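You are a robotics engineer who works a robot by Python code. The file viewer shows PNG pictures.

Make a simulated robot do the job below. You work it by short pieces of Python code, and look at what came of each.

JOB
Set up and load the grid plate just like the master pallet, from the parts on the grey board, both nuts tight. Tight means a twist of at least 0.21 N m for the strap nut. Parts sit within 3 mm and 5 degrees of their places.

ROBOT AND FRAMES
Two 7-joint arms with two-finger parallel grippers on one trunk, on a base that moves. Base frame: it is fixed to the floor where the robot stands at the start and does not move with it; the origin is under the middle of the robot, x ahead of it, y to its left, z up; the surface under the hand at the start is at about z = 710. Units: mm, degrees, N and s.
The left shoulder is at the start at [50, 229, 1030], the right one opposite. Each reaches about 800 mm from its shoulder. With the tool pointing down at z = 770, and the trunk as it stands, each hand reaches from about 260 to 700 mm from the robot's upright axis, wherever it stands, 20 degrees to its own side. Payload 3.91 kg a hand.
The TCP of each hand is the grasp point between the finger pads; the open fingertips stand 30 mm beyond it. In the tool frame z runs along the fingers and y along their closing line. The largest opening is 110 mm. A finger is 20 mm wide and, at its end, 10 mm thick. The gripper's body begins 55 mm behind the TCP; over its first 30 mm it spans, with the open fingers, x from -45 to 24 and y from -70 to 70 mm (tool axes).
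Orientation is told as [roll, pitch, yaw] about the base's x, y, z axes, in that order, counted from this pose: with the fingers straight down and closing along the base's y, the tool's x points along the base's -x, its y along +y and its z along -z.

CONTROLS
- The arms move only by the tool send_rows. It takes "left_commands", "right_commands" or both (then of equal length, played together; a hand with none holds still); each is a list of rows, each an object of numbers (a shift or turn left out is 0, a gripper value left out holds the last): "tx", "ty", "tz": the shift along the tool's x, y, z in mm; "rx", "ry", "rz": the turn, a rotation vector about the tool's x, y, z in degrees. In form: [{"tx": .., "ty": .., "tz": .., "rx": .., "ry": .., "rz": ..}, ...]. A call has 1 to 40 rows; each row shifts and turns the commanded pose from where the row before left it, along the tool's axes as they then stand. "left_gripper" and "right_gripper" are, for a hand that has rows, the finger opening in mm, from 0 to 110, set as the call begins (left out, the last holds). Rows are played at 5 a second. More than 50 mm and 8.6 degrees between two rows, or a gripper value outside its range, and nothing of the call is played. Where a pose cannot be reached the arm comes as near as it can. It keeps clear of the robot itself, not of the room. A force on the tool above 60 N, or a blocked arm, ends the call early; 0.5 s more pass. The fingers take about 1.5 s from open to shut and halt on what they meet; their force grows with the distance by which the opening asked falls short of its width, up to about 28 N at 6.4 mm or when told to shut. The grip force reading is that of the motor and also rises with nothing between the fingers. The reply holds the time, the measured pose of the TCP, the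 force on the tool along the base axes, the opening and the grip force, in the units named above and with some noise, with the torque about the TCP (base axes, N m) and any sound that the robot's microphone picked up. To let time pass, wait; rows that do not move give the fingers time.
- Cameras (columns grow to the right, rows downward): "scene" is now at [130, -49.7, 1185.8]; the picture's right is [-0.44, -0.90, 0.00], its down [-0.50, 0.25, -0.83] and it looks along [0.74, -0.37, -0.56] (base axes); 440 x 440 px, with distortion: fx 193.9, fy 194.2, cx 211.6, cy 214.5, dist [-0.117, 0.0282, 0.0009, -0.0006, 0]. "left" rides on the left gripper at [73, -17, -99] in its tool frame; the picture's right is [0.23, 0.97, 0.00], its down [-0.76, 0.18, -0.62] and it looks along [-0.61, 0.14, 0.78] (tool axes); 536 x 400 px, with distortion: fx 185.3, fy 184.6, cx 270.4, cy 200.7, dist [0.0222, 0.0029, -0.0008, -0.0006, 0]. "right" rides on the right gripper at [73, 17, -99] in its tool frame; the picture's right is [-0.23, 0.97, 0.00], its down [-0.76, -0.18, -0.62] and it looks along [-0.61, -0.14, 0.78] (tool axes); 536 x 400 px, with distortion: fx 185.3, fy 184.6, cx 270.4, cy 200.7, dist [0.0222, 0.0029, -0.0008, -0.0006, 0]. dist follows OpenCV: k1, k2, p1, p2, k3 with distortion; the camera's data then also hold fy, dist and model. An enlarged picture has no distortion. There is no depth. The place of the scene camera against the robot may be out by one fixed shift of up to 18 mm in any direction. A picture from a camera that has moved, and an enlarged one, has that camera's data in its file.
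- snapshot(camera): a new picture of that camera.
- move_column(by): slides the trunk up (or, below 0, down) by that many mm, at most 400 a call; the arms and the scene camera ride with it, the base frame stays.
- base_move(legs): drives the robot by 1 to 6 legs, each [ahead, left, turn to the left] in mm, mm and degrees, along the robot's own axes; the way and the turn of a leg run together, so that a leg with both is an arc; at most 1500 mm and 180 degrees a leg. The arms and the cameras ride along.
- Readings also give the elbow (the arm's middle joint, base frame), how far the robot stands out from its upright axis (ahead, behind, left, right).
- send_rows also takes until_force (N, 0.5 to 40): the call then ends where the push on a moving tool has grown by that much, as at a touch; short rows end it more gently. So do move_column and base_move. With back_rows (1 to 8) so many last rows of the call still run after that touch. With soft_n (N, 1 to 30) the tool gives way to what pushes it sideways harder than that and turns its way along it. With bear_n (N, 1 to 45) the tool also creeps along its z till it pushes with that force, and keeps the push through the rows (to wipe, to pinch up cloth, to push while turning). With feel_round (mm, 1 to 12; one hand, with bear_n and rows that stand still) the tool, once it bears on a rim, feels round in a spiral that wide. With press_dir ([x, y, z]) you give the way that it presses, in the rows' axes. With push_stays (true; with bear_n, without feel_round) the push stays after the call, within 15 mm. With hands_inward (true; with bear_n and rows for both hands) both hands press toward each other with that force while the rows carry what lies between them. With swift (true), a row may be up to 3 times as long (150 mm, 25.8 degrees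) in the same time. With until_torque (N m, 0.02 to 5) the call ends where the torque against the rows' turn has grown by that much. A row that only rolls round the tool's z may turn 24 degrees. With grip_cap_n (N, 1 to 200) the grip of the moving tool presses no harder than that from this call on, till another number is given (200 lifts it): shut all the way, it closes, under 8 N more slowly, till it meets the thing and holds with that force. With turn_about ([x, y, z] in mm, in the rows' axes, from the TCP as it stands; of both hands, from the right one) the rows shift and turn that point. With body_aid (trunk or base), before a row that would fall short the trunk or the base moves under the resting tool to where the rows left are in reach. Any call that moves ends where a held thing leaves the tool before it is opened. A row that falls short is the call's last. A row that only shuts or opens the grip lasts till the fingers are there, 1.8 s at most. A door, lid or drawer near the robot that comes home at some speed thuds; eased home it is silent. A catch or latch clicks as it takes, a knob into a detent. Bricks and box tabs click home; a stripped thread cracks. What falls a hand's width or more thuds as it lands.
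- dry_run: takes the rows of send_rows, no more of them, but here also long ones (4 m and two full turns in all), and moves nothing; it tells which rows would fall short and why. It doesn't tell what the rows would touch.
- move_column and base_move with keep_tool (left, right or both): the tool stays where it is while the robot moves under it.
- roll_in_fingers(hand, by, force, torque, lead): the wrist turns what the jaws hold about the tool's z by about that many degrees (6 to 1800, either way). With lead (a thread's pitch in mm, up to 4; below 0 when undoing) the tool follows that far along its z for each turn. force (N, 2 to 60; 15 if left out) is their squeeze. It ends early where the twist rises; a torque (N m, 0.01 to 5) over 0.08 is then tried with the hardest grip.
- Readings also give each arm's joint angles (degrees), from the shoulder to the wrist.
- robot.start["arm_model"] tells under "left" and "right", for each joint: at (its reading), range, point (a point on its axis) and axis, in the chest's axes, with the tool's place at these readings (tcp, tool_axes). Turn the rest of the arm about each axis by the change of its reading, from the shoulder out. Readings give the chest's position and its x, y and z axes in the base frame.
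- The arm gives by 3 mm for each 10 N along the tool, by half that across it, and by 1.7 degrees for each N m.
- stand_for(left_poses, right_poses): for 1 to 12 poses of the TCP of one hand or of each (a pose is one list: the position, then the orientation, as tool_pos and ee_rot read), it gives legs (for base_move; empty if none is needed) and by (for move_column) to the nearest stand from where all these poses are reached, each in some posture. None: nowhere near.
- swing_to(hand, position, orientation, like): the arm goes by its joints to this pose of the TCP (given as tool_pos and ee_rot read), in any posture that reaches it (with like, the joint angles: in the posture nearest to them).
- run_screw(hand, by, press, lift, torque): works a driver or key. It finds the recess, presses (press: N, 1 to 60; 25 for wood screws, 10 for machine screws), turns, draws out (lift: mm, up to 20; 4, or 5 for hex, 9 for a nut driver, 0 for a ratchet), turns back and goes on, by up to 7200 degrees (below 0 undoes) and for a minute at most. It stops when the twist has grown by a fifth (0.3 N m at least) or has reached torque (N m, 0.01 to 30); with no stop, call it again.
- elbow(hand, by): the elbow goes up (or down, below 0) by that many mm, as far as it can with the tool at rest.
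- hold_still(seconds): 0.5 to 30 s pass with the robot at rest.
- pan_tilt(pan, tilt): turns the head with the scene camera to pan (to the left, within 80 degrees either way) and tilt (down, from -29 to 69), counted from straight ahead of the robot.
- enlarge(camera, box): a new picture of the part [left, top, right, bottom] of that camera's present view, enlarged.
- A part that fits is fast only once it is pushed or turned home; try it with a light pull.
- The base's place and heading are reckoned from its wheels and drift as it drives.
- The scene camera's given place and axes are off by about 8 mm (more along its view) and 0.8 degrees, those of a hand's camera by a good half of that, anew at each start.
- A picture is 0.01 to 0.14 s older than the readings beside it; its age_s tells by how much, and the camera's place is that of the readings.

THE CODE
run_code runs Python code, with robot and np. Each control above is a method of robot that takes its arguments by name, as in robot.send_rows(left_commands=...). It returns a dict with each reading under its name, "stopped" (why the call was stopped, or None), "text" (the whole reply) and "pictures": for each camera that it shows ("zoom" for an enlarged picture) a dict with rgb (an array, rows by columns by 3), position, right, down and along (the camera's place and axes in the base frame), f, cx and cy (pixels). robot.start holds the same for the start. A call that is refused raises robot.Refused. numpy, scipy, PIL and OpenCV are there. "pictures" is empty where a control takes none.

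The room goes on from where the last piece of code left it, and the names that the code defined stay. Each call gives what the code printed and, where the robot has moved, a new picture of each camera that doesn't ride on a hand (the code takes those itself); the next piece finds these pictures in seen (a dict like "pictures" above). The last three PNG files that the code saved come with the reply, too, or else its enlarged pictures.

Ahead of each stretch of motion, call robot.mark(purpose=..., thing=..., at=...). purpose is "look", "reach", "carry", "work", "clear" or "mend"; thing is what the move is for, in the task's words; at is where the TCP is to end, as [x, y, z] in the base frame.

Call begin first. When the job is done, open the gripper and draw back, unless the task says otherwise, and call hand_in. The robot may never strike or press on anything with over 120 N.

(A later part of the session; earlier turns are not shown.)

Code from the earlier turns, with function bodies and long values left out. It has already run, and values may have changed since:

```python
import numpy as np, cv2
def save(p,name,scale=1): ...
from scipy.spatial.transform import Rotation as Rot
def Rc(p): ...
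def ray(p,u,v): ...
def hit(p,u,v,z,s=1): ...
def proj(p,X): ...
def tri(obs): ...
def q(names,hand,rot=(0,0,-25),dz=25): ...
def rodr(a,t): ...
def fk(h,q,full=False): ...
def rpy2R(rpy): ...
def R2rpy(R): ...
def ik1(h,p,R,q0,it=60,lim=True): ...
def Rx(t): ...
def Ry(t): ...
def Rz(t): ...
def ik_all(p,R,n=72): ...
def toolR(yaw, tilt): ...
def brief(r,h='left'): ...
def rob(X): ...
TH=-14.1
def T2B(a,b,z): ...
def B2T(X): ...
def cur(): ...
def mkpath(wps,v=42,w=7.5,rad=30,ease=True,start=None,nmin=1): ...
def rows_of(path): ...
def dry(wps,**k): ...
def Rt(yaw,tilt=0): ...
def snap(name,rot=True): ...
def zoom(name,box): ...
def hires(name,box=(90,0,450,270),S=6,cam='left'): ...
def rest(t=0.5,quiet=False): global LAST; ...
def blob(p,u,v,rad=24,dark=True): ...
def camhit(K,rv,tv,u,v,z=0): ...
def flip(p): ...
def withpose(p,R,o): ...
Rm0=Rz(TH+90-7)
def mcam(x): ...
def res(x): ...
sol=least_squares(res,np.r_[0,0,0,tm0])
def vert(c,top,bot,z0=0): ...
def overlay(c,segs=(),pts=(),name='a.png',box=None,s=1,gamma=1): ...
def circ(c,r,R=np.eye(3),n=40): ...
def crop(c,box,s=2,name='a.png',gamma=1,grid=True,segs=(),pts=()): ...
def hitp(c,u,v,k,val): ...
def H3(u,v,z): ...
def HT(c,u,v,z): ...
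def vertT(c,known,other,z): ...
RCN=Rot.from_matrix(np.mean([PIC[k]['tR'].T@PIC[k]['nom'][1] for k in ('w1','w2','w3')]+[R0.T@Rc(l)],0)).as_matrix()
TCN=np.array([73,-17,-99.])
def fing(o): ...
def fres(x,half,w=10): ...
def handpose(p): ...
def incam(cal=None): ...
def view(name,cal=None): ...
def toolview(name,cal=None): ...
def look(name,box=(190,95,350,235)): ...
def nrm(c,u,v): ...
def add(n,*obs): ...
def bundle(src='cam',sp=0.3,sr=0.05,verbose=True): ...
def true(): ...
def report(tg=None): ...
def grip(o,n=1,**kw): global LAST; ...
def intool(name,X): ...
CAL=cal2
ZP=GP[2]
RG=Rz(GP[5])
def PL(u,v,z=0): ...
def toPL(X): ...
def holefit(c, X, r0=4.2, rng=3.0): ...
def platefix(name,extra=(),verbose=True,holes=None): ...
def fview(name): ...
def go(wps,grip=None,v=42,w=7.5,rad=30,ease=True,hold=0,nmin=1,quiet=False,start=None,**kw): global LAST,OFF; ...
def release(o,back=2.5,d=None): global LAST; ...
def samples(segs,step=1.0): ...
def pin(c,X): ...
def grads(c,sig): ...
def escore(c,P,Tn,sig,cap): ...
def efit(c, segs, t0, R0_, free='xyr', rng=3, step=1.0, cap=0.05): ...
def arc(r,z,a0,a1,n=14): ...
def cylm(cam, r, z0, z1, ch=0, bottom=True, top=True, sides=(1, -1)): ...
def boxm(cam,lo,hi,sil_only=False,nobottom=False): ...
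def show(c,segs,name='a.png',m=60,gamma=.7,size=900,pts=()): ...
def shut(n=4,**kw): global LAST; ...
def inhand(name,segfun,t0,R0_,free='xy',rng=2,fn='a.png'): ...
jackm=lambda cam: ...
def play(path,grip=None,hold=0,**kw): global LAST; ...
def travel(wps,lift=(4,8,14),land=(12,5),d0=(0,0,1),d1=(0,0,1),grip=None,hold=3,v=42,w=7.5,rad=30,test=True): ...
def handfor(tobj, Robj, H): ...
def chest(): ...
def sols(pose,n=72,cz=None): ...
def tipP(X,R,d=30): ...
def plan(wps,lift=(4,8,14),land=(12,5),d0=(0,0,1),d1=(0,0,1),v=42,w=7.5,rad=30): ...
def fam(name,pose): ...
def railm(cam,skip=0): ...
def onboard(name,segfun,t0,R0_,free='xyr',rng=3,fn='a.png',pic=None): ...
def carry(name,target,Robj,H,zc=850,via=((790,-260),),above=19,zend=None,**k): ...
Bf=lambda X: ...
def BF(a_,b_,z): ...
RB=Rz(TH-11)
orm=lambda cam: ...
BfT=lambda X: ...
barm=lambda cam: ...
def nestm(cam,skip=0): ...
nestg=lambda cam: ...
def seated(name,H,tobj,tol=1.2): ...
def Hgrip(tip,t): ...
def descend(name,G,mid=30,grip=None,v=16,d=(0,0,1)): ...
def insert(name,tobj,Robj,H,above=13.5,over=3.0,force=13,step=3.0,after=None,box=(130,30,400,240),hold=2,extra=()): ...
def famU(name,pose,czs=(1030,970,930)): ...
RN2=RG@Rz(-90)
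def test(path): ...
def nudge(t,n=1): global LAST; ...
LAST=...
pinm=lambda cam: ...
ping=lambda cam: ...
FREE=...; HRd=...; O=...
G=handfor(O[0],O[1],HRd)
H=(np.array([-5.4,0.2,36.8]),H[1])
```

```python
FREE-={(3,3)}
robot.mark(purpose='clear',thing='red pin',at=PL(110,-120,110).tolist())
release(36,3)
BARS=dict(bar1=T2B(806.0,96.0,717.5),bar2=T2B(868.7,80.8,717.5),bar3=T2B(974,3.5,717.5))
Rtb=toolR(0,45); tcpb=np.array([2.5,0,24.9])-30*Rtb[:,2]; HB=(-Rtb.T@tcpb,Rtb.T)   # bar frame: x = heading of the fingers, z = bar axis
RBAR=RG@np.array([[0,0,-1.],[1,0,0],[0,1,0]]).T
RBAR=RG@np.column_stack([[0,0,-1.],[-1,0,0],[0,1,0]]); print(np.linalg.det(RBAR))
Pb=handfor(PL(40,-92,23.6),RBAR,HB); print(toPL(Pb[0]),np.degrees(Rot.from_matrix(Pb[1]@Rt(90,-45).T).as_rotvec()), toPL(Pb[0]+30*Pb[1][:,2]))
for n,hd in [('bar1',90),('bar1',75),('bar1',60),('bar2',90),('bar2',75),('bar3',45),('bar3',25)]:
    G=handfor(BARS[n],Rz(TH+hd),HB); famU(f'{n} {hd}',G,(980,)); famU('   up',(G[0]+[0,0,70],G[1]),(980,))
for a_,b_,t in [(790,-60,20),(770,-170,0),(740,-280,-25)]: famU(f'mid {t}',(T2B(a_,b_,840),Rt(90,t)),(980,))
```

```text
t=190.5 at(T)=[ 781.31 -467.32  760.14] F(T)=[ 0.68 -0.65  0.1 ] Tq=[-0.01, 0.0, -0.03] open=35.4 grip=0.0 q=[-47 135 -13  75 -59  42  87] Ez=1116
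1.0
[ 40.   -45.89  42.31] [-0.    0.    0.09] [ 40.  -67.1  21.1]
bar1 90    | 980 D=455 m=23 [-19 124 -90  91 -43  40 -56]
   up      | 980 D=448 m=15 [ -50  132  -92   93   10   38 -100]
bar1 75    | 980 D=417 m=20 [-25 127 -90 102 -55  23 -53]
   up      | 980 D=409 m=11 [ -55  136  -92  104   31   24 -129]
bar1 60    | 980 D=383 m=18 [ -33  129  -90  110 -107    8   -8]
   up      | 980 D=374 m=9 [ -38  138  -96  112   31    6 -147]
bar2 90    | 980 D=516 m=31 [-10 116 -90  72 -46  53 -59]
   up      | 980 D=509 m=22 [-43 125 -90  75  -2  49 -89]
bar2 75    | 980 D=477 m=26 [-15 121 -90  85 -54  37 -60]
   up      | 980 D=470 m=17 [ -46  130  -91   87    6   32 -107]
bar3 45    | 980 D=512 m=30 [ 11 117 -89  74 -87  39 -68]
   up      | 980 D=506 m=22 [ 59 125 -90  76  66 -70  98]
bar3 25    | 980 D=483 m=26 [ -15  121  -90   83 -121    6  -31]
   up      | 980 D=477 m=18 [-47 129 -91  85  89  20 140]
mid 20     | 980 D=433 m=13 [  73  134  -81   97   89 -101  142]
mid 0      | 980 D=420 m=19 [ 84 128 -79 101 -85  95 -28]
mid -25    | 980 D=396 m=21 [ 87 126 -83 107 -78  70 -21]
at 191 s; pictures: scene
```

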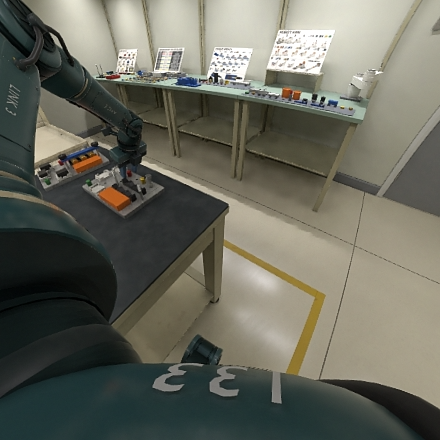

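```python
def boxpts(lo,hi,s=3.):
    ax=[np.linspace(lo[k],hi[k],max(2,int(np.ceil((hi[k]-lo[k])/s))+1)) for k in range(3)]
    P=np.stack(np.meshgrid(*ax,indexing='ij'),-1).reshape(-1,3); m=np.zeros(len(P),bool)
    for k in range(3): m|=(P[:,k]==lo[k])|(P[:,k]==hi[k])
    return P[m]
def grippts(o):
    F=[]
    for th_,z0,z1 in ((11.5,1,30),(14.7,-40,1),(17,-55,-40)):
        P=boxpts([-10,o/2,z0],[10,o/2+th_,z1],2.5); F+=[P,P*[1,-1,1]]
    cam=boxpts([-24,-24,-26],[24,24,2],5)@RCN.T+TCN+CAL['dt']*.5
    return dict(fingers=np.concatenate(F),body=np.r_[boxpts([-45,-70,-85],[24,70,-55],5),boxpts([-50,-74,-135],[32,74,-85],8)],camera=cam)
OB={}
def obcyl(n,X,r,z0,z1): OB[n]=('c',np.array(X[:2]),r,z0,z1)
def obbox(n,X,R,lo,hi): OB[n]=('b',np.array(X),R,np.array(lo,float),np.array(hi,float))
for n,X in BARS.items(): obcyl(n,X,11,717,782)
obcyl('blue',T2B(979,-64.5,0),9,717,750); obcyl('nut1',T2B(851.5,35,0),16,717,732); obcyl('nut2',T2B(851.5,-120.7,0),16,717,732)
obbox('board',BF(850,157,717),RB,[-195,-178,-7],[195,178,6])
for i,(a_,b_) in enumerate([(710,302),(790,302),(839,299),(879,299),(921,299),(961,299),(702.5,230),(742.5,230),(703.5,123.5),(748,123.5),(799,123.5),(879,123.5),(929,123.5),(1017,123.5),(709,79),(789,79)]): obbox(f'holder{i}',BF(a_,b_,717),RB,[-9,-9,0],[9,9,13])
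obbox('blk1',T2B(784.5,-115,717),Rz(TH+90),[-20,-14,0],[20,14,21]); obbox('blk2',T2B(967.6,-148,717),Rz(TH-26),[-20,-14,0],[20,14,21]); obbox('blk3',T2B(1013,-10,717),Rz(TH+90),[-20,-14,0],[20,14,21])
obbox('strap',T2B(981,42,717),RB,[-80,-11,0],[80,11,11])
obbox('plate',PL(0,0),RG,[-42,-142,-16],[222,22,0])
for n,(u_,v_,r_,h_) in dict(studA=(-28,-60,4,60.5),studB=(108,-60,4,60.5),post=(0,-120,9,46.5),yellow=(40,-120,8,20),red=(120,-120,8,20),green=(200,0,8,20)).items(): obcyl(n,PL(u_,v_),r_,ZP,ZP+h_)
obbox('stop',PL(40,-3.1),RG,[-54,-22.8,0],[54,22.8,21.2])
for v_ in (-40,-80):
    obbox(f'railbase{v_}',PL(40,v_),RG,[-54,-7.9,0],[54,7.9,10.7])
    for k,(x0,x1) in enumerate([(-54,-47),(-25,-11),(11,25),(47,54)]): obbox(f'crest{v_}_{k}',PL(40,v_),RG,[x0,-7.9,0],[x1,7.9,21.4])
for n,X,R in (('N1',PL(140,0),RG),('N2',PL(200,-60),RN2),('N3',PL(180,-120),RG)): obbox(n,X,R,[-27,-18.5,0],[27,18.5,14])
obbox('master',sol.x[3:]-[0,0,5],Rot.from_rotvec(sol.x[:3]).as_matrix()@Rm0,[-42,-142,-16],[222,22,62])
def sdist(ob,P):
    if ob[0]=='c': d=np.c_[np.linalg.norm(P[:,:2]-ob[1],axis=1)-ob[2],np.maximum(ob[3]-P[:,2],P[:,2]-ob[4])]
    else: Q=(P-ob[1])@ob[2]; d=np.maximum(ob[3]-Q,Q-ob[4])
    return (np.linalg.norm(np.maximum(d,0),axis=1)+np.minimum(d.max(1),0)).min()
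def clear(path,o,held=None,skip=(),lim=15,sub=3):
    G_=grippts(o)
    if held is not None: G_['held']=held
    best={}
    for i in range(len(path)):
        for f in (np.arange(sub)/sub if i<len(path)-1 else [0]):
            p=path[i][0]; R=path[i][1]
            if f>0: p=p+(path[i+1][0]-p)*f; R=R@Rot.from_rotvec(Rot.from_matrix(R.T@path[i+1][1]).as_rotvec()*f).as_matrix()
            for g_,P in G_.items():
                W=P@R.T+p
                if W[:,2].min()>790+lim: continue
                c_=W.mean(0)
                for n,ob in OB.items():
                    if n in skip or (n not in('board','plate','master') and np.linalg.norm(ob[1][:2]-c_[:2])>200): continue
                    d=sdist(ob,W)
                    if d<lim and d<best.get((g_,n),(99,))[0]: best[(g_,n)]=(d,i)
    print('  clearances:',[(k[0],k[1],round(v[0],1),v[1]) for k,v in sorted(best.items(),key=lambda kv:kv[1][0])][:8]); return min([v[0] for v in best.values()]+[lim])
barpts=np.concatenate([circ([0,0,z_],11,n=20) for z_ in np.linspace(0,64,17)])
G=handfor(BARS['bar1'],Rz(TH+90),HB); hov=(G[0]-G[1][:,2]*50,G[1]); p0,R_0=true()
way=[(np.r_[p0[:2],840],R_0),(T2B(810,-230,835),Rt(125,0)),(hov[0]-G[1][:,2]*25,Rt(90,42)),hov]
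pth=plan(way,land=(),rad=20); ok=test(pth); cl=clear(pth[3:],36); clear([hov,G],36,sub=8)
if ok and cl>8:
    robot.mark(purpose='reach',thing='brass bar',at=G[0].tolist())
    if travel(way,land=(),rad=20):
        c=look('b1_h',(150,40,400,260)); O=onboard('b1_h',barm,BARS['bar1'],Rz(TH+90),'xy'); save(c,'b.png',.6)
```

```text
22 every row is in reach
  clearances: [('fingers', 'red', np.float64(13.8), 0)]
  clearances: [('fingers', 'holder7', np.float64(5.3), 1), ('fingers', 'bar1', np.float64(7.0), 0), ('fingers', 'board', np.float64(12.3), 1)]
t=195.6 at(T)=[807.5   41.79 798.85] F(T)=[ 0.51  0.02 -0.6 ] Tq=[-0.01, 0.03, 0.0] open=35.4 grip=0.0 q=[ 21 130 -92  93 -76  68 -40] Ez=1152
   err(T)=[ 1.5  -0.15 -0.11] rot=[ 0.2   0.04 -0.24]
b1_h hand(T) [807.49  41.79 798.85] hand-reading(T) [ 0.84  1.36 -0.05] rot [-0.01 -0.03  0.09]
  efit {'x': -2.41, 'y': -0.57} score 0.53
a.png origin 586 353 scale 1.62
  at(T) [806.57  93.59 717.5 ] yaw 90.0
at 196 s; pictures: scene, a.png, b.png
```

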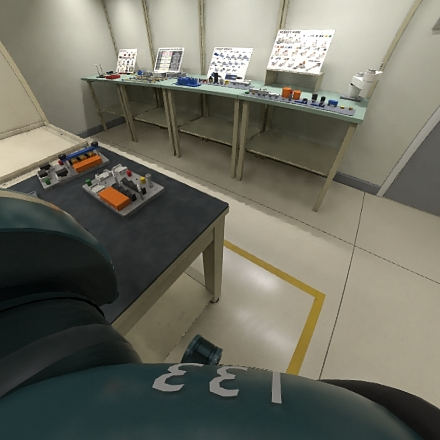

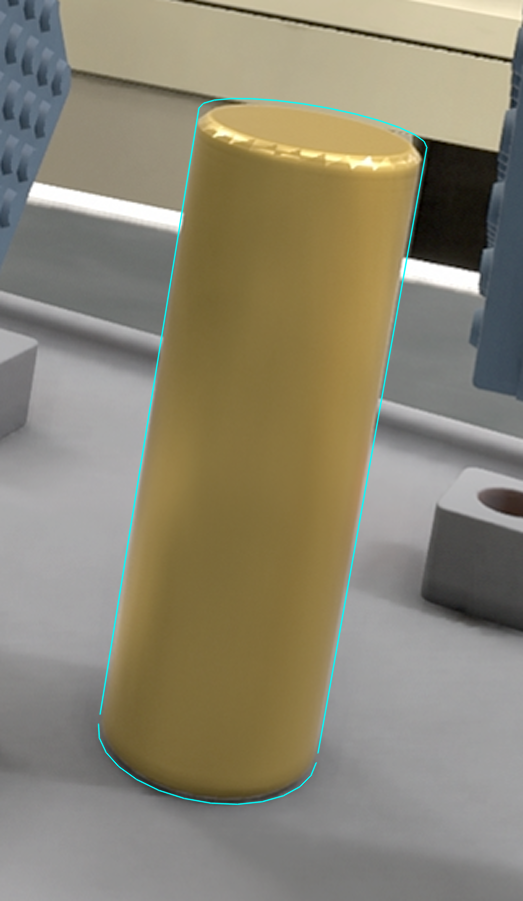

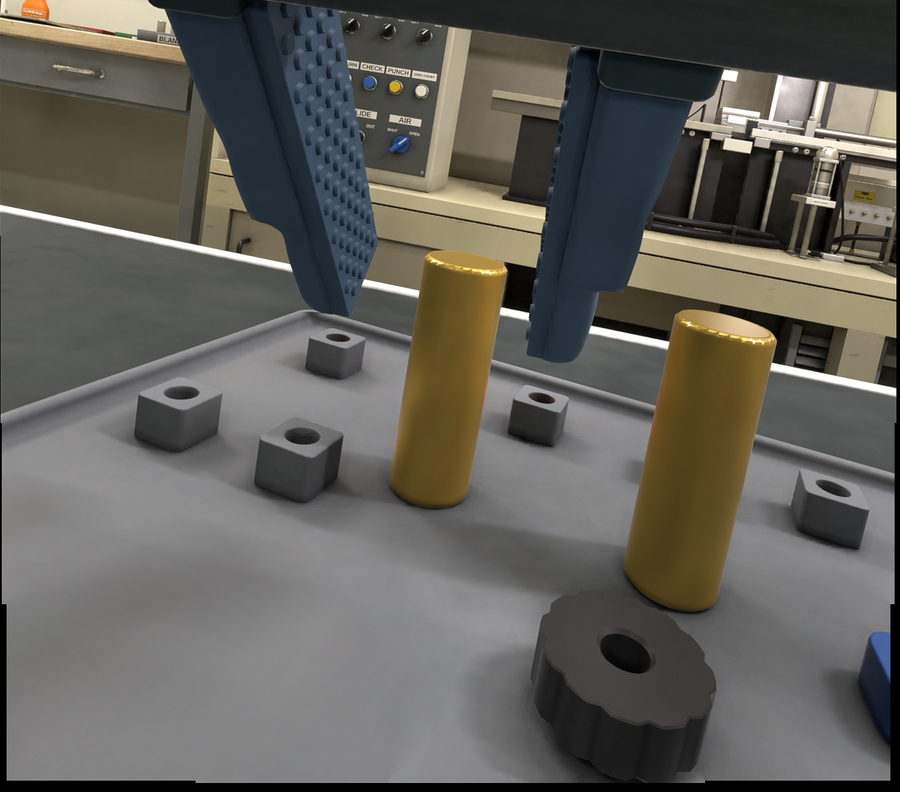

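```python
def barm(cam,sides=(1,-1)):
    r=11;ch=1.3; az=np.degrees(np.arctan2(cam[1],cam[0])); h=np.degrees(np.arccos(min(1,r/np.hypot(cam[0],cam[1])))); S=[]
    for s in sides:
        a=np.radians(az+s*h); S.append([[r*np.cos(a),r*np.sin(a),ch+1],[r*np.cos(a),r*np.sin(a),64-ch-1]])
    dd=np.hypot(cam[0],cam[1])
    for z_,sg in ((64,1),(0,-1)):
        el=np.degrees(np.arctan2((cam[2]-z_)*sg,dd))
        if el>0: S.append(arc(r-ch,z_,az+h+10,az+350-h) if el<45 else arc(r,z_-sg*ch,az+h,az+360-h))
        else: S.append(arc(r-ch,z_,az-h+10,az+h-10) if el>-45 else arc(r,z_-sg*ch,az-h,az+h))
    return S
O=onboard('b1_h',barm,T2B(806.3,95.7,717),Rz(TH+90),'yz',2)
G=handfor(O[0],O[1],HB)
if descend('b1_h',G,mid=32,d=-G[1][:,2],v=14):
    look('b1_0',(190,70,350,260)); H=inhand('b1_0',barm,*HB,'yzx',2,fn='b.png'); print('shift',HB[1].T@(H[0]-HB[0]))
```

```text
efit {'y': 0.01, 'z': -1.18} score 0.63
a.png origin 589 357 scale 1.64
  at(T) [806.29  95.7  715.82] yaw 90.0
t=197.1 at(T)=[805.63  75.17 761.68] F(T)=[ 0.   0.  -0.6] Tq=[0.03, 0.01, -0.01] open=35.4 grip=0.0 q=[  23  126 -101   91  -76   61  -39] Ez=1130
   err(T)=[-0.65 -1.82 -0.26] rot=[-0.14 -0.12  0.42]
b1_0 hand(T) [805.64  75.17 761.68] hand-reading(T) [0.57 0.08 0.98] rot [0.18 0.06 0.03]
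  efit {'y': -0.26, 'z': -0.37, 'x': 1.77} score 0.69
b.png origin 274 117 scale 1.36
  in hand [18.39 -0.26 47.35] rot [0. 0. 0.]
shift [ 1.77 -0.26 -0.37]
at 197 s; pictures: scene, a.png, b.png
```

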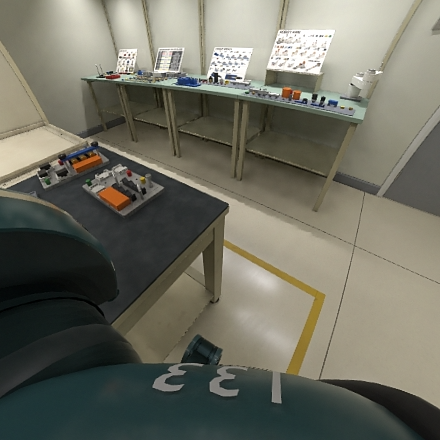

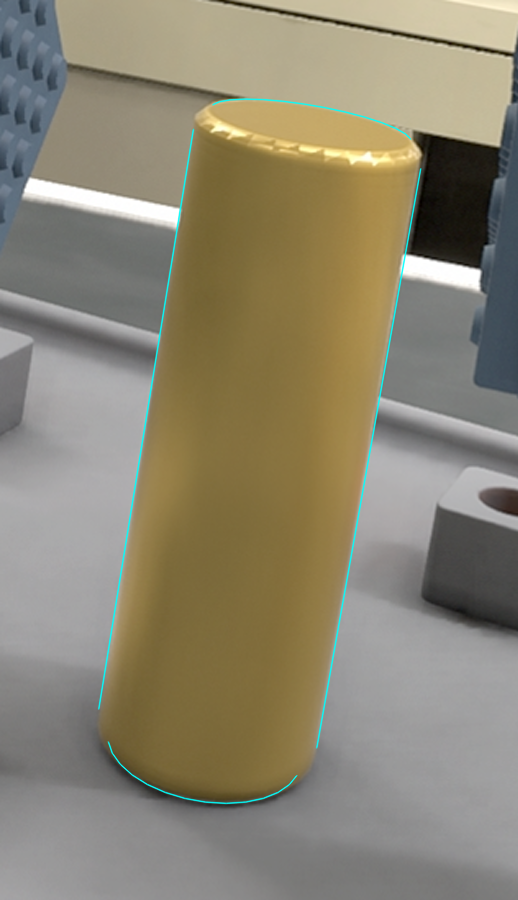

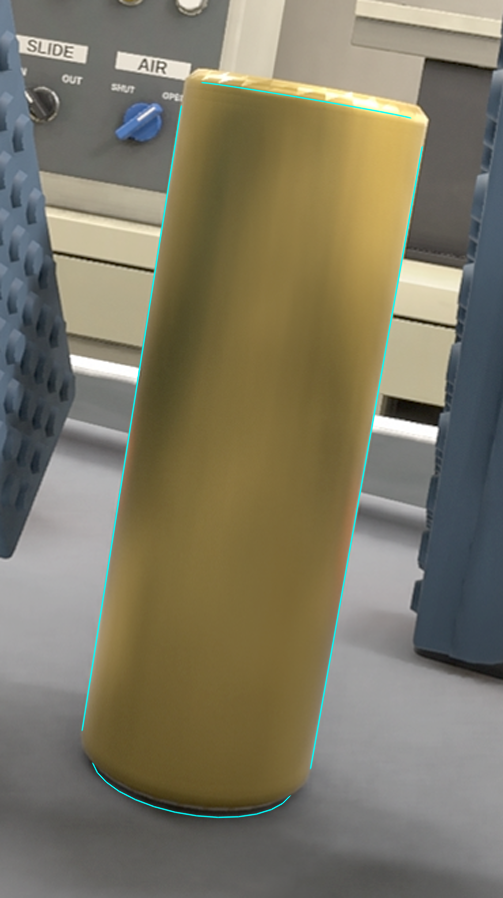

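```python
nudge(HB[1]@np.array([1.4,-0.2,0]),0); shut()
H=(HB[0]+HB[1]@np.array([0.3,0,0.5]),HB[1])
def barway(u_,H,above=24):
    p0,R_0=true(); hov=handfor(PL(u_,-92,23.6+above),RBAR,H)
    return [(p0+[0,0,45],R_0),(T2B(780,-150,825),Rt(90,0)),(hov[0]+[0,0,42],hov[1]),hov]
if 19<LAST['left_opening']<23:
    OB.pop('bar1'); way=barway(40,H); pth=plan(way,rad=20); ok=test(pth); cl=clear(pth[2:],22,barpts@H[1].T+H[0])
    clear([way[-1],handfor(PL(40,-92,23.6),RBAR,H)],25,sub=4)
    if ok and cl>5:
        robot.mark(purpose='carry',thing='brass bar',at=handfor(PL(40,-92,23.6),RBAR,H)[0].tolist())
        if travel(way,rad=20):
            c=look('b1_p',(100,0,440,260)); platefix('b1_p'); H2=inhand('b1_p',barm,*H,'yz',2)
            c=fview('b1_p'); overlay(c,[circ(PL(40*i,-40*j),4.2) for i,j in FREE]+[np.array(s)@RG.T+PL(40,v_) for v_ in (-40,-80) for s in railm(RG.T@(c['position']-PL(40,v_)))],name='b.png',s=.6);
```

```text
t=198.9 at(T)=[806.01  78.24 761.2 ] F(T)=[ 0.92 -0.39 -0.6 ] Tq=[0.03, -0.02, -0.02] open=21.0 grip=27.7 q=[  23  126 -101   91  -76   61  -40] Ez=1130
20 every row is in reach
  clearances: [('held', 'board', np.float64(4.5), 0), ('held', 'holder7', np.float64(12.7), 0), ('fingers', 'holder7', np.float64(14.9), 0)]
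  clearances: [('fingers', 'crest-80_1', np.float64(3.3), 1), ('fingers', 'crest-80_2', np.float64(3.3), 1), ('fingers', 'crest-40_2', np.float64(4.0), 1), ('fingers', 'crest-40_1', np.float64(4.0), 1), ('fingers', 'railbase-80', np.float64(10.8), 1), ('fingers', 'railbase-40', np.float64(11.5), 1), ('fingers', 'plate', np.float64(14.3), 1)]
at 199 s; pictures: scene
```

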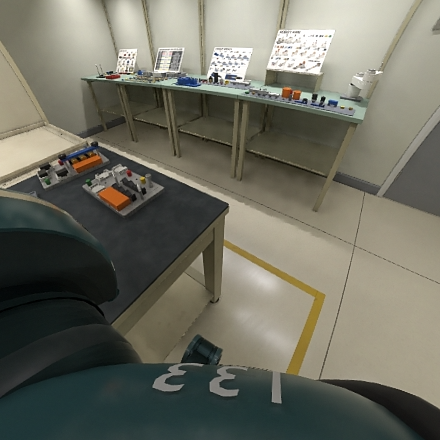

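```python
def plateview(name,extra=(),fn='b.png',s=.6):
    c=fview(name); overlay(c,[circ(PL(40*i,-40*j),4.2) for i,j in FREE]+[np.array(s_)@RG.T+PL(40,v_) for v_ in (-40,-80) for s_ in railm(RG.T@(c['position']-PL(40,v_)))]+list(extra),name=fn,s=s)
robot.mark(purpose='carry',thing='brass bar',at=handfor(PL(40,-92,23.6),RBAR,H)[0].tolist())
if travel(way,rad=20):
    c=look('b1_p',(100,0,440,260)); platefix('b1_p'); H2=inhand('b1_p',barm,*H,'yz',2); plateview('b1_p')
```

```text
t=203.6 at(T)=[ 710.71 -394.14  793.62] F(T)=[ 1.72 -0.7  -3.2 ] Tq=[0.08, 0.0, 0.02] open=21.0 grip=27.8 q=[ 47 117 -76 108 -55  18 -30] Ez=1067
   err(T)=[-1.4   0.45  1.21] rot=[ 0.06  0.22 -0.24]
b1_p hand(T) [ 710.72 -394.15  793.63] hand-reading(T) [1.86 1.17 0.83] rot [ 0.07  0.06 -0.  ]
 platefix b1_p: [(2, 3), (3, 1), (3, 2), (4, 1), (4, 2)] r=4.13 corr(T)=[-0.53 -1.06  1.33] rot=[-0.03 -0.06 -0.01] rms=0.15px  hand(PL)=[ 38.08 -47.    69.15]
  efit {'y': 0.2, 'z': 0.14} score 0.51
a.png origin 808 107 scale 1.35
  in hand [18.71  0.2  45.6 ] rot [0. 0. 0.]
at 204 s; pictures: scene, a.png, b.png
```

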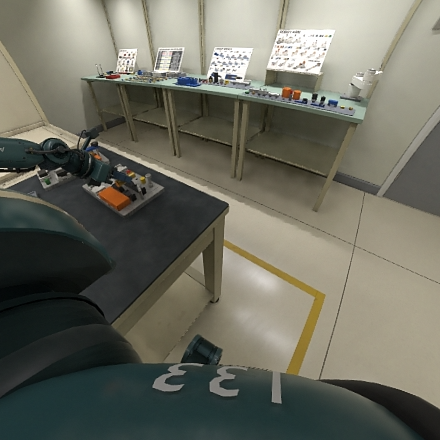

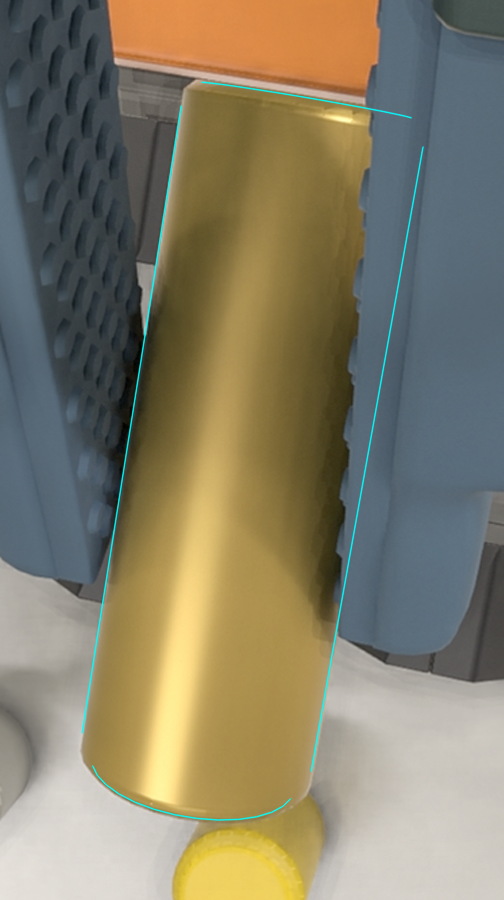

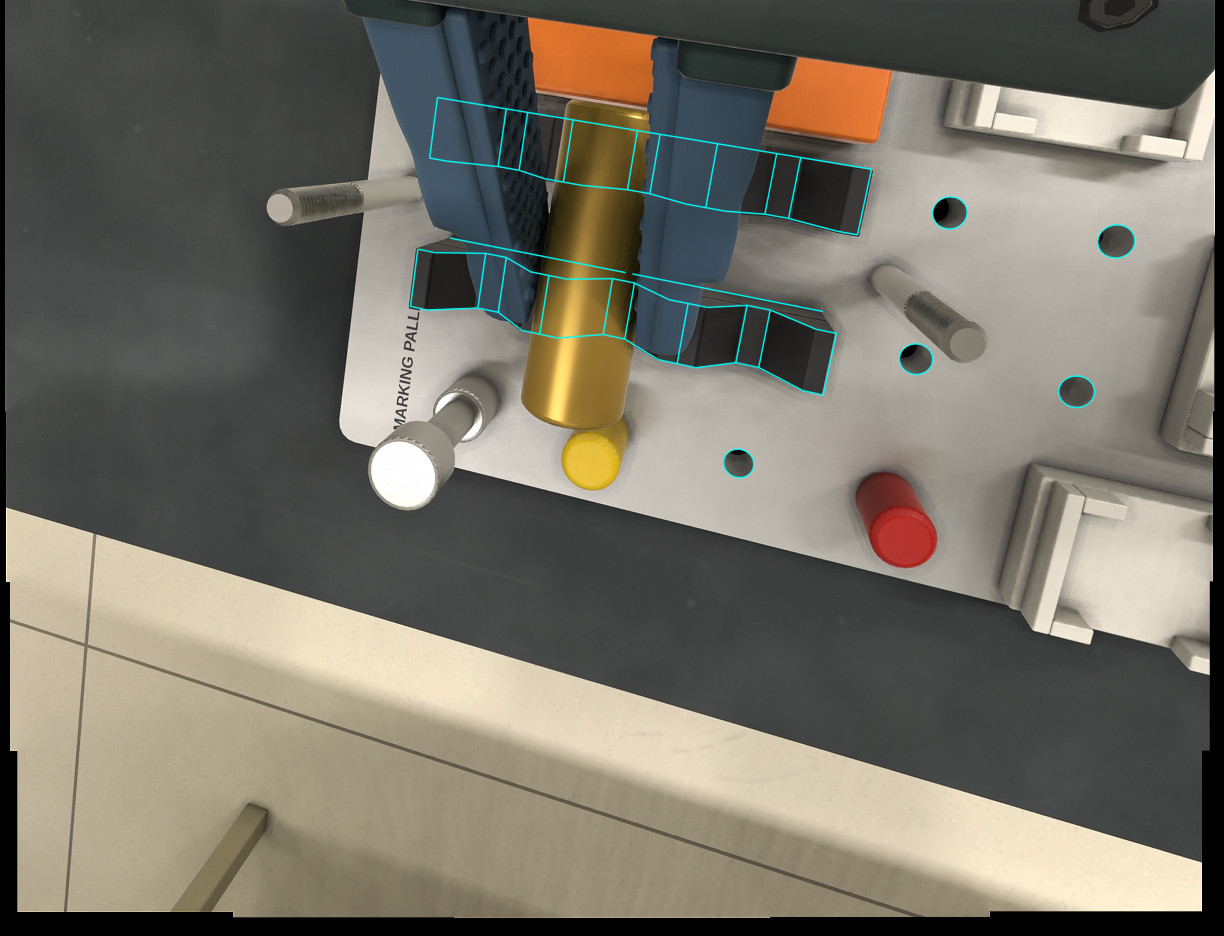

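```python
H=(H2[0]*[1,0,1],H2[1])
if insert('b1_p',PL(40,-92,23.6),RBAR,H,above=18,over=1.5,force=7,after='b1_p2',box=(100,0,440,260)):
    c=fview('b1_p2'); t0=PL(40,-92,23.6); t,R,S=efit(c,barm(RBAR.T@(c['position']-t0)),t0,RBAR,'yz',1); show(c,S); print(toPL(t))
```

```text
t=206.1 at(T)=[ 711.72 -394.81  768.1 ] F(T)=[-0.78 -0.19  2.3 ] Tq=[-0.03, 0.05, 0.0] open=21.0 grip=27.8 q=[ 49 114 -80 106 -54  16 -33] Ez=1054
b1_p2 hand(T) [ 711.73 -394.81  768.1 ] hand-reading(T) [0.54 0.34 2.3 ] rot [0.08 0.04 0.05]
 platefix b1_p2: [(2, 3), (3, 1), (3, 2), (4, 2)] r=4.16 corr(T)=[0.77 0.3  0.45] rot=[ 0.02 -0.14 -0.02] rms=0.19px  hand(PL)=[ 40.39 -46.3   42.75]
  object at [ 40.21 -91.81  23.83] wanted [ 40.  -92.   23.6] rot err [-0.11  0.13 -0.17]
  efit {'y': -0.06, 'z': -0.05} score 0.56
a.png origin 809 110 scale 1.35
[ 40.06 -92.05  23.6 ]
at 206 s; pictures: scene, a.png
```

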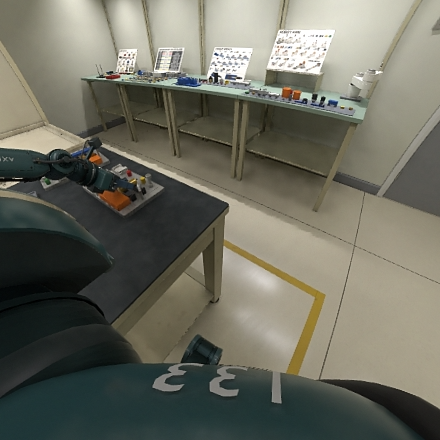

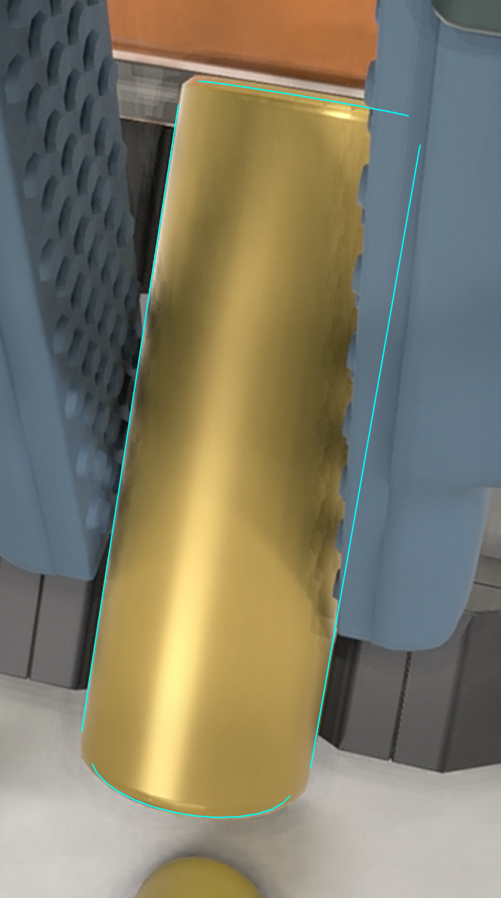

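```python
def placedbar(u_): obbox(f'lying{u_}',PL(u_,-60,23.6),RG,[-11,-32,-5],[11,32,5]); obbox(f'lying{u_}b',PL(u_,-60,23.6),RG,[-8,-32,-11],[8,32,11])
robot.mark(purpose='clear',thing='brass bar',at=PL(40,-46,110).tolist())
release(35,1.0); placedbar(40)
def tobar(n,hd):
    global O
    G=handfor(BARS[n]-[0,0,1],Rz(TH+hd),HB); hov=(G[0]-G[1][:,2]*50,G[1]); p0,R_0=true()
    way=[(p0+[0,0,55],R_0),(T2B(800,-180,830),Rt((90+hd)/2 if hd<80 else 90,0)),(hov[0]-G[1][:,2]*25,Rt(hd,42)),hov]
    pth=plan(way,land=(),rad=20); ok=test(pth); cl=clear(pth[4:],LAST['left_opening']); clear([hov,G],35,sub=8)
    if ok and cl>8:
        robot.mark(purpose='reach',thing='brass bar',at=G[0].tolist())
        if travel(way,land=(),rad=20):
            c=look(n+'_h',(150,40,400,260)); O=onboard(n+'_h',barm,BARS[n]-[0,0,1],Rz(TH+hd),'yz',3); save(c,'b.png',.6)
tobar('bar2',90)
```

```text
t=207.9 at(T)=[ 713.46 -394.67  766.75] F(T)=[0.24 0.27 0.3 ] Tq=[-0.06, -0.01, -0.02] open=35.2 grip=0.1 q=[ 49 114 -80 106 -54  16 -33] Ez=1054
18 every row is in reach
  clearances: []
  clearances: [('fingers', 'bar2', np.float64(6.5), 0), ('fingers', 'board', np.float64(11.3), 1), ('fingers', 'strap', np.float64(12.4), 1)]
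t=212.2 at(T)=[866.07  26.74 798.11] F(T)=[-0.68 -0.58 -0.1 ] Tq=[-0.01, -0.02, 0.0] open=35.2 grip=0.0 q=[ 17 121 -89  75 -70  72 -49] Ez=1112
   err(T)=[-2.63  0.01  0.14] rot=[ 0.2  -0.1   0.42]
bar2_h hand(T) [866.08  26.75 798.11] hand-reading(T) [1.27 0.69 0.21] rot [0.03 0.1  0.03]
  efit {'y': 0.32, 'z': -0.07} score 0.65
a.png origin 614 353 scale 1.63
  at(T) [868.38  80.8  716.43] yaw 90.0
at 212 s; pictures: scene, a.png, b.png
```

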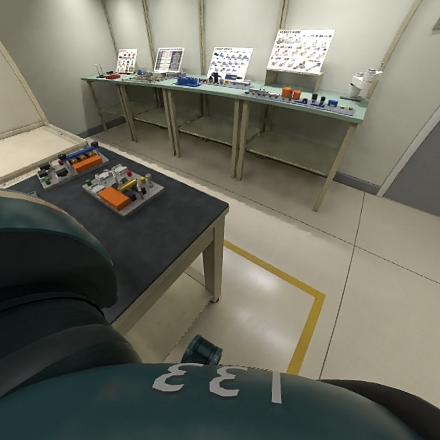

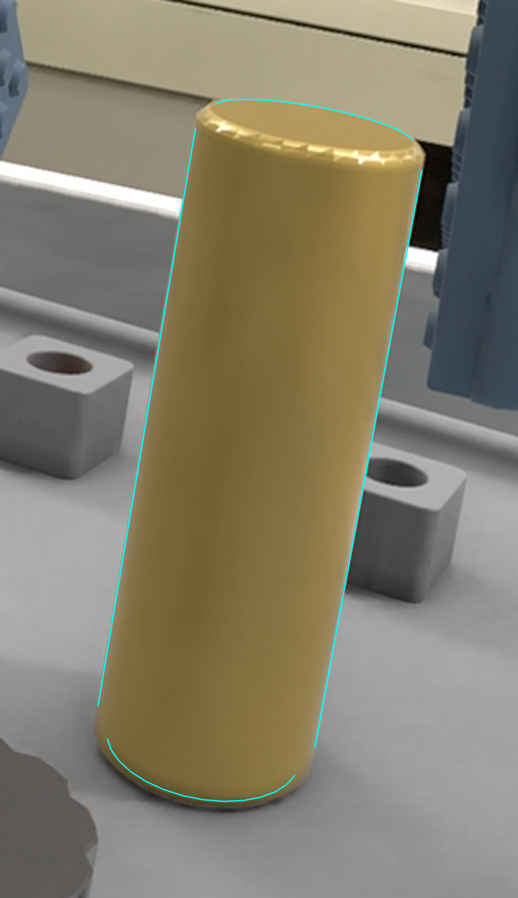

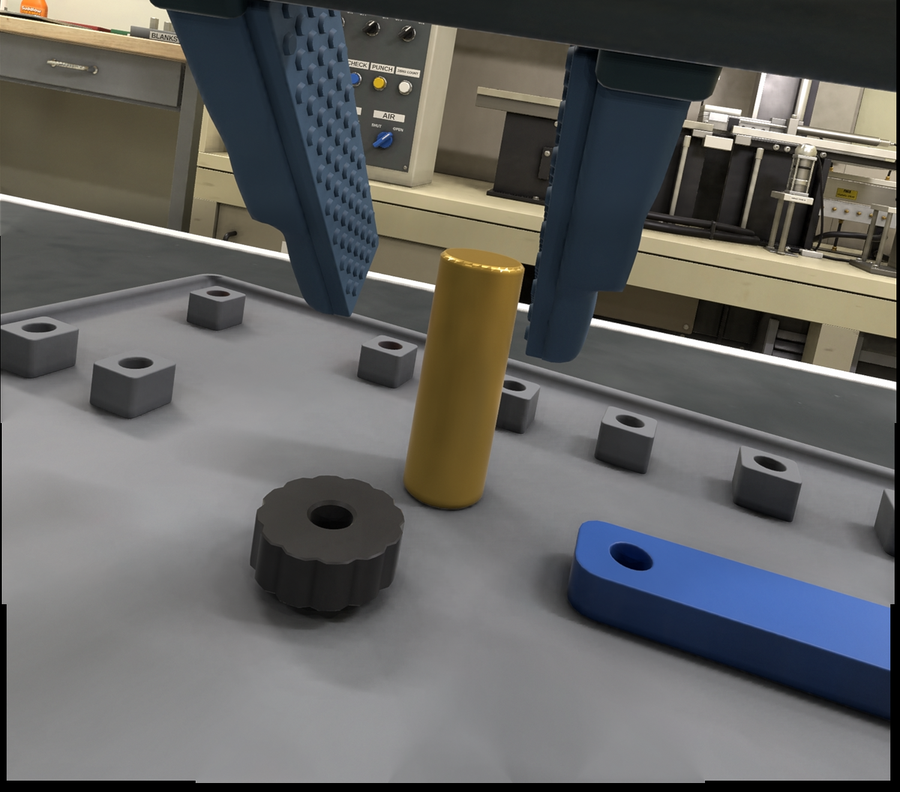

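```python
def pickbar(n,u_):
    global H,H2,way
    G=handfor(O[0],O[1],(HB[0]-HB[1]@np.array([0.5,0,0]),HB[1]))
    if not descend(n+'_h',G,mid=32,d=-G[1][:,2],v=14): return
    shut()
    if not 19<LAST['left_opening']<23: return
    H=HB; OB.pop(n); way=barway(u_,H); pth=plan(way,rad=20); ok=test(pth); cl=clear(pth[4:],22,barpts@H[1].T+H[0])
    clear([way[-1],handfor(PL(u_,-92,23.6),RBAR,H)],25,sub=4)
    if ok and cl>5:
        robot.mark(purpose='carry',thing='brass bar',at=handfor(PL(u_,-92,23.6),RBAR,H)[0].tolist())
        if travel(way,rad=20):
            c=look(n+'_p',(70,0,440,260)); platefix(n+'_p'); H2=inhand(n+'_p',barm,*H,'yzx',2); plateview(n+'_p'); print('shift',HB[1].T@(H2[0]-HB[0]))
pickbar('bar2',4)
```

```text
t=213.5 at(T)=[869.76  63.44 762.35] F(T)=[-0.17 -0.15 -0.7 ] Tq=[-0.02, -0.01, 0.0] open=35.2 grip=0.0 q=[ 20 117 -98  73 -69  64 -50] Ez=1094
   err(T)=[ 1.38  0.85 -0.19] rot=[ 0.29 -0.27 -0.12]
t=214.9 at(T)=[868.45  63.7  764.02] F(T)=[-0.07  0.29  0.7 ] Tq=[0.04, 0.02, -0.02] open=21.0 grip=28.3 q=[ 20 117 -98  72 -69  65 -51] Ez=1094
20 every row is in reach
  clearances: [('fingers', 'studA', np.float64(5.5), 13), ('fingers', 'lying40b', np.float64(6.5), 16), ('fingers', 'lying40', np.float64(9.8), 16)]
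  clearances: [('fingers', 'lying40b', np.float64(0.8), 1), ('fingers', 'lying40', np.float64(1.0), 0), ('fingers', 'crest-40_1', np.float64(3.4), 1), ('fingers', 'crest-40_0', np.float64(3.4), 1), ('fingers', 'crest-80_0', np.float64(3.5), 1), ('fingers', 'crest-80_1', np.float64(3.5), 1), ('fingers', 'studA', np.float64(3.9), 0), ('fingers', 'railbase-80', np.float64(11.0), 1)]
t=219.6 at(T)=[ 674.47 -394.69  791.76] F(T)=[-0.12  0.9  -2.2 ] Tq=[0.06, -0.02, 0.0] open=21.0 grip=29.1 q=[ 34 120 -68 116 -60   9 -21] Ez=1100
   err(T)=[-1.64 -0.54 -0.35] rot=[ 0.01 -0.39 -0.28]
bar2_p hand(T) [ 674.47 -394.69  791.76] hand-reading(T) [-0.07  0.69  1.66] rot [ 0.11  0.01 -0.11]
 platefix bar2_p: [(2, 3), (3, 1), (3, 2), (4, 1), (4, 2)] r=4.16 corr(T)=[0.49 0.03 0.85] rot=[-0.03 -0.05  0.06] rms=0.10px  hand(PL)=[  2.85 -46.39  66.81]
  efit {'y': -0.14, 'z': -0.05, 'x': -2.08} score 0.56
a.png origin 805 112 scale 1.33
  in hand [20.88 -0.14 44.41] rot [0. 0. 0.]
shift [-2.08 -0.14 -0.05]
at 220 s; pictures: scene, a.png, b.png
```

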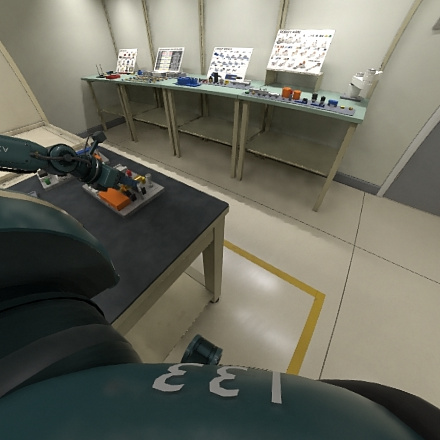

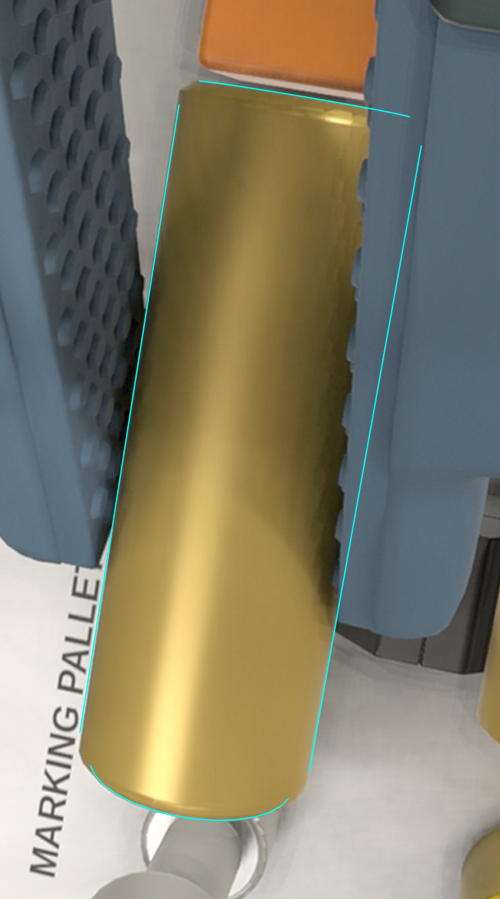

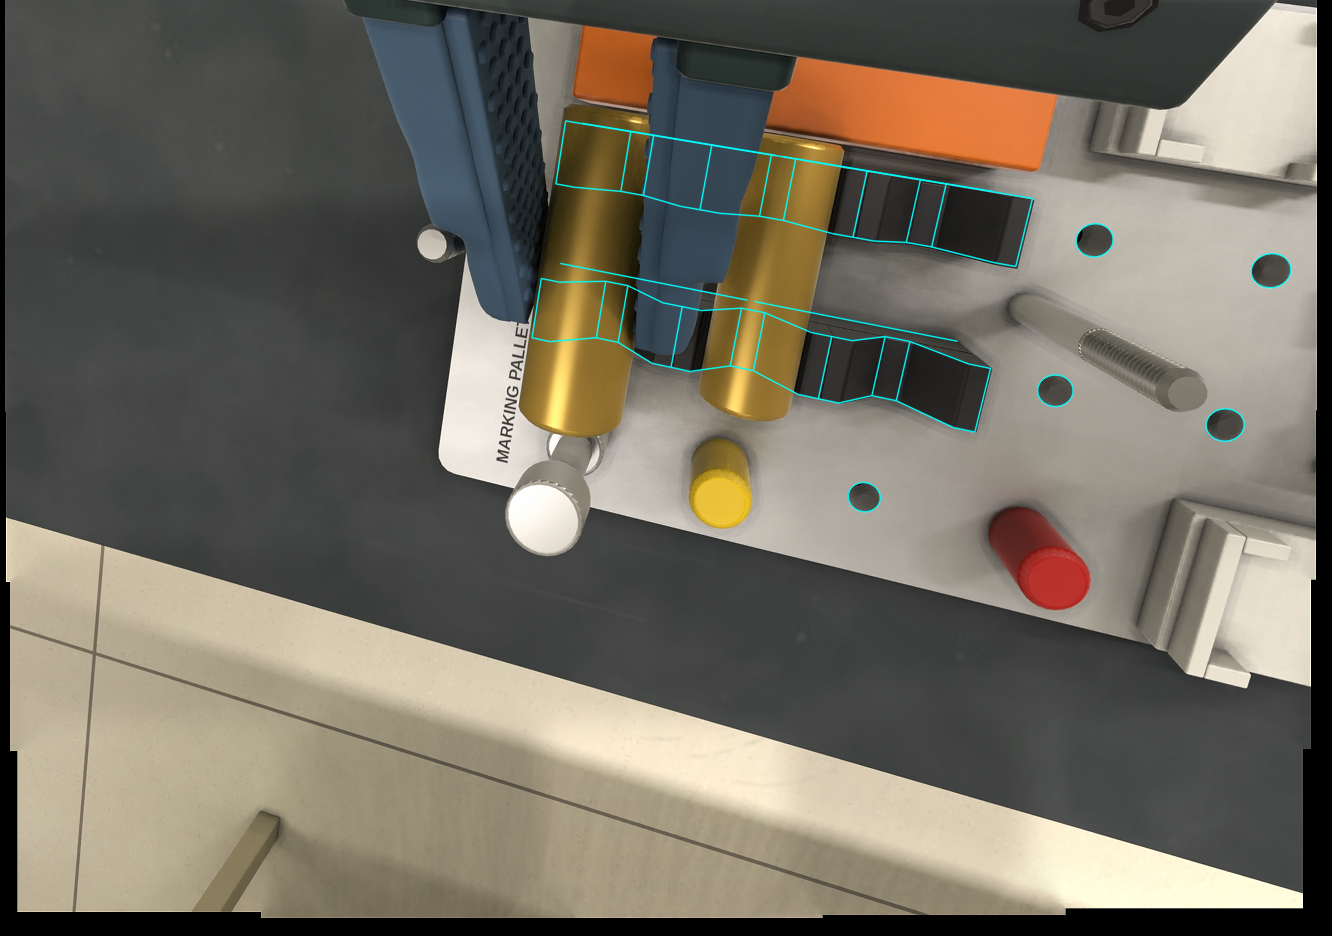

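```python
def laybar(n,u_,H):
    if insert(n+'_p',PL(u_,-92,23.6),RBAR,H,above=18,over=1.5,force=7,after=n+'_p2',box=(70,0,440,260)):
        c=fview(n+'_p2'); t0=PL(u_,-92,23.6); t,R,S=efit(c,barm(RBAR.T@(c['position']-t0)),t0,RBAR,'yz',1); show(c,S,m=150); print(toPL(t))
H=(HB[0]+HB[1]@np.array([-1.5,0,0]),HB[1]); laybar('bar2',4,H)
```

```text
t=222.1 at(T)=[ 676.19 -394.57  767.5 ] F(T)=[0.15 0.24 2.1 ] Tq=[0.03, 0.02, -0.02] open=21.0 grip=28.6 q=[ 35 117 -72 114 -60   6 -23] Ez=1084
bar2_p2 hand(T) [ 676.19 -394.56  767.51] hand-reading(T) [0.83 0.41 2.11] rot [-0.07  0.03  0.1 ]
 platefix bar2_p2: [(2, 3), (3, 1), (3, 2)] r=4.19 corr(T)=[ 0.35  0.63 -0.43] rot=[ 0.04 -0.01 -0.04] rms=0.07px  hand(PL)=[  4.43 -45.67  41.29]
  object at [  4.25 -91.88  24.34] wanted [  4.  -92.   23.6] rot err [-0.33 -0.   -0.23]
  efit {'y': -0.21, 'z': 0.01} score 0.54
a.png origin 716 23 scale 1.06
[  4.21 -91.99  23.6 ]
at 222 s; pictures: scene, a.png
```

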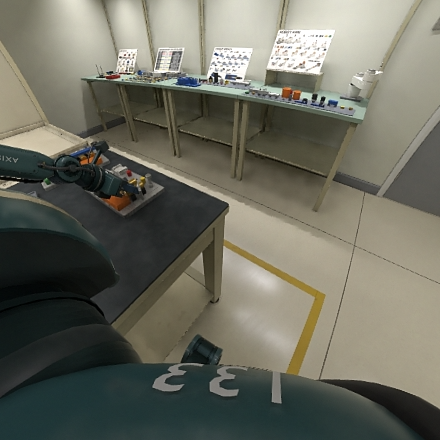

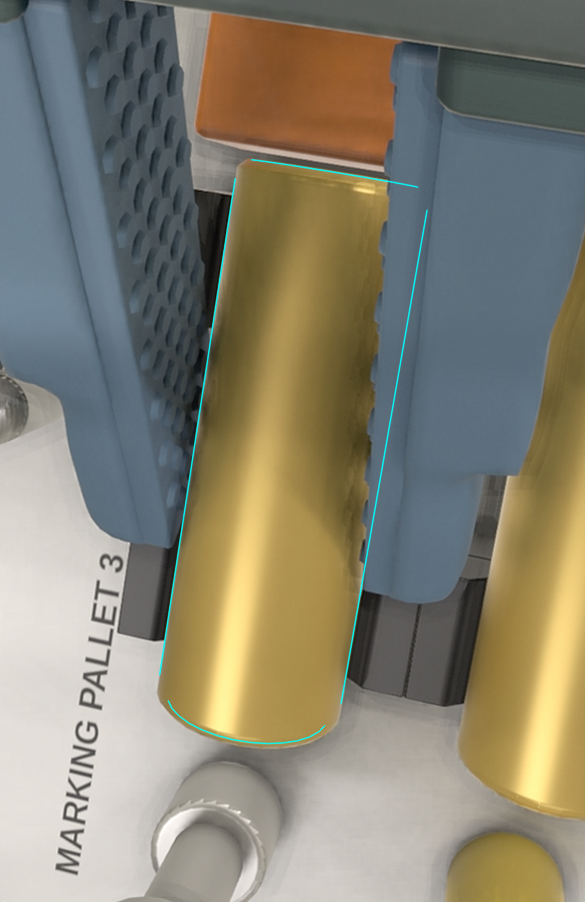

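```python
robot.mark(purpose='clear',thing='brass bar',at=PL(4,-46,100).tolist())
release(25,1.0); placedbar(4)
def tobar(n,hd):
    global O
    G=handfor(BARS[n]-[0,0,1],Rz(TH+hd),HB); hov=(G[0]-G[1][:,2]*58,G[1]); p0,R_0=true()
    way=[(p0+[0,0,75],R_0),(T2B(810,-200,840),Rt(70,0)),(hov[0]-G[1][:,2]*25,Rt(hd,42)),hov]
    pth=plan(way,land=(),rad=16); ok=test(pth); cl=clear(pth[5:],LAST['left_opening']); clear(pth[:6],25); clear([hov,G],35,sub=8)
    if ok and cl>8:
        robot.mark(purpose='reach',thing='brass bar',at=G[0].tolist())
        if travel(way,land=(),rad=16):
            c=look(n+'_h',(150,40,400,260)); O=onboard(n+'_h',barm,BARS[n]-[0,0,1],Rz(TH+hd),'yz',3); save(c,'b.png',.6)
print(B2T(onboard('ye_h',barm,BARS['bar3']-[0,0,1],np.eye(3),'xy',3)[0]),B2T(onboard('n3_h',barm,BARS['bar3']-[0,0,1],np.eye(3),'xy',3)[0]))
tobar('bar3',35)
```

```text
t=223.7 at(T)=[ 675.85 -394.01  764.84] F(T)=[ 0.27 -0.65  0.7 ] Tq=[-0.01, -0.01, 0.0] open=24.8 grip=0.0 q=[ 35 117 -72 114 -60   6 -23] Ez=1084
  efit {'x': 0.99, 'y': 1.43} score 0.56
a.png origin 1014 589 scale 1.94
  at(T) [974.61   5.13 716.5 ] yaw 14.1
  efit {'x': 0.78, 'y': -0.11} score 0.62
a.png origin 12 317 scale 1.94
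  at(T) [974.78   3.58 716.5 ] yaw 14.1
[974.61   5.13 716.5 ] [974.78   3.58 716.5 ]
20 every row is in reach
  clearances: []
  clearances: [('fingers', 'lying40b', np.float64(1.0), 0), ('fingers', 'lying4', np.float64(1.1), 0), ('fingers', 'lying40', np.float64(1.3), 0), ('fingers', 'crest-40_1', np.float64(1.3), 0), ('fingers', 'crest-40_0', np.float64(1.3), 0), ('fingers', 'crest-80_1', np.float64(1.4), 0), ('fingers', 'crest-80_0', np.float64(1.6), 0), ('fingers', 'studA', np.float64(3.6), 0)]
  clearances: [('fingers', 'bar3', np.float64(6.5), 0), ('fingers', 'blk3', np.float64(7.1), 1), ('fingers', 'board', np.float64(11.3), 1), ('fingers', 'strap', np.float64(12.9), 1)]
t=228.4 at(T)=[923.63 -29.11 800.62] F(T)=[-0.75  0.95  0.  ] Tq=[0.01, 0.0, 0.0] open=24.8 grip=0.1 q=[  25  129  -90   91 -105   43  -66] Ez=1140
   err(T)=[-1.44  1.64 -3.01] rot=[-0.02  0.3   0.14]
bar3_h hand(T) [923.63 -29.12 800.62] hand-reading(T) [ 0.92  0.07 -1.38] rot [-0.    0.06  0.  ]
  efit {'y': 0.13, 'z': -1.71} score 0.6
a.png origin 619 369 scale 1.68
  at(T) [973.92   3.61 714.79] yaw 35.0
at 228 s; pictures: scene, a.png, b.png
```

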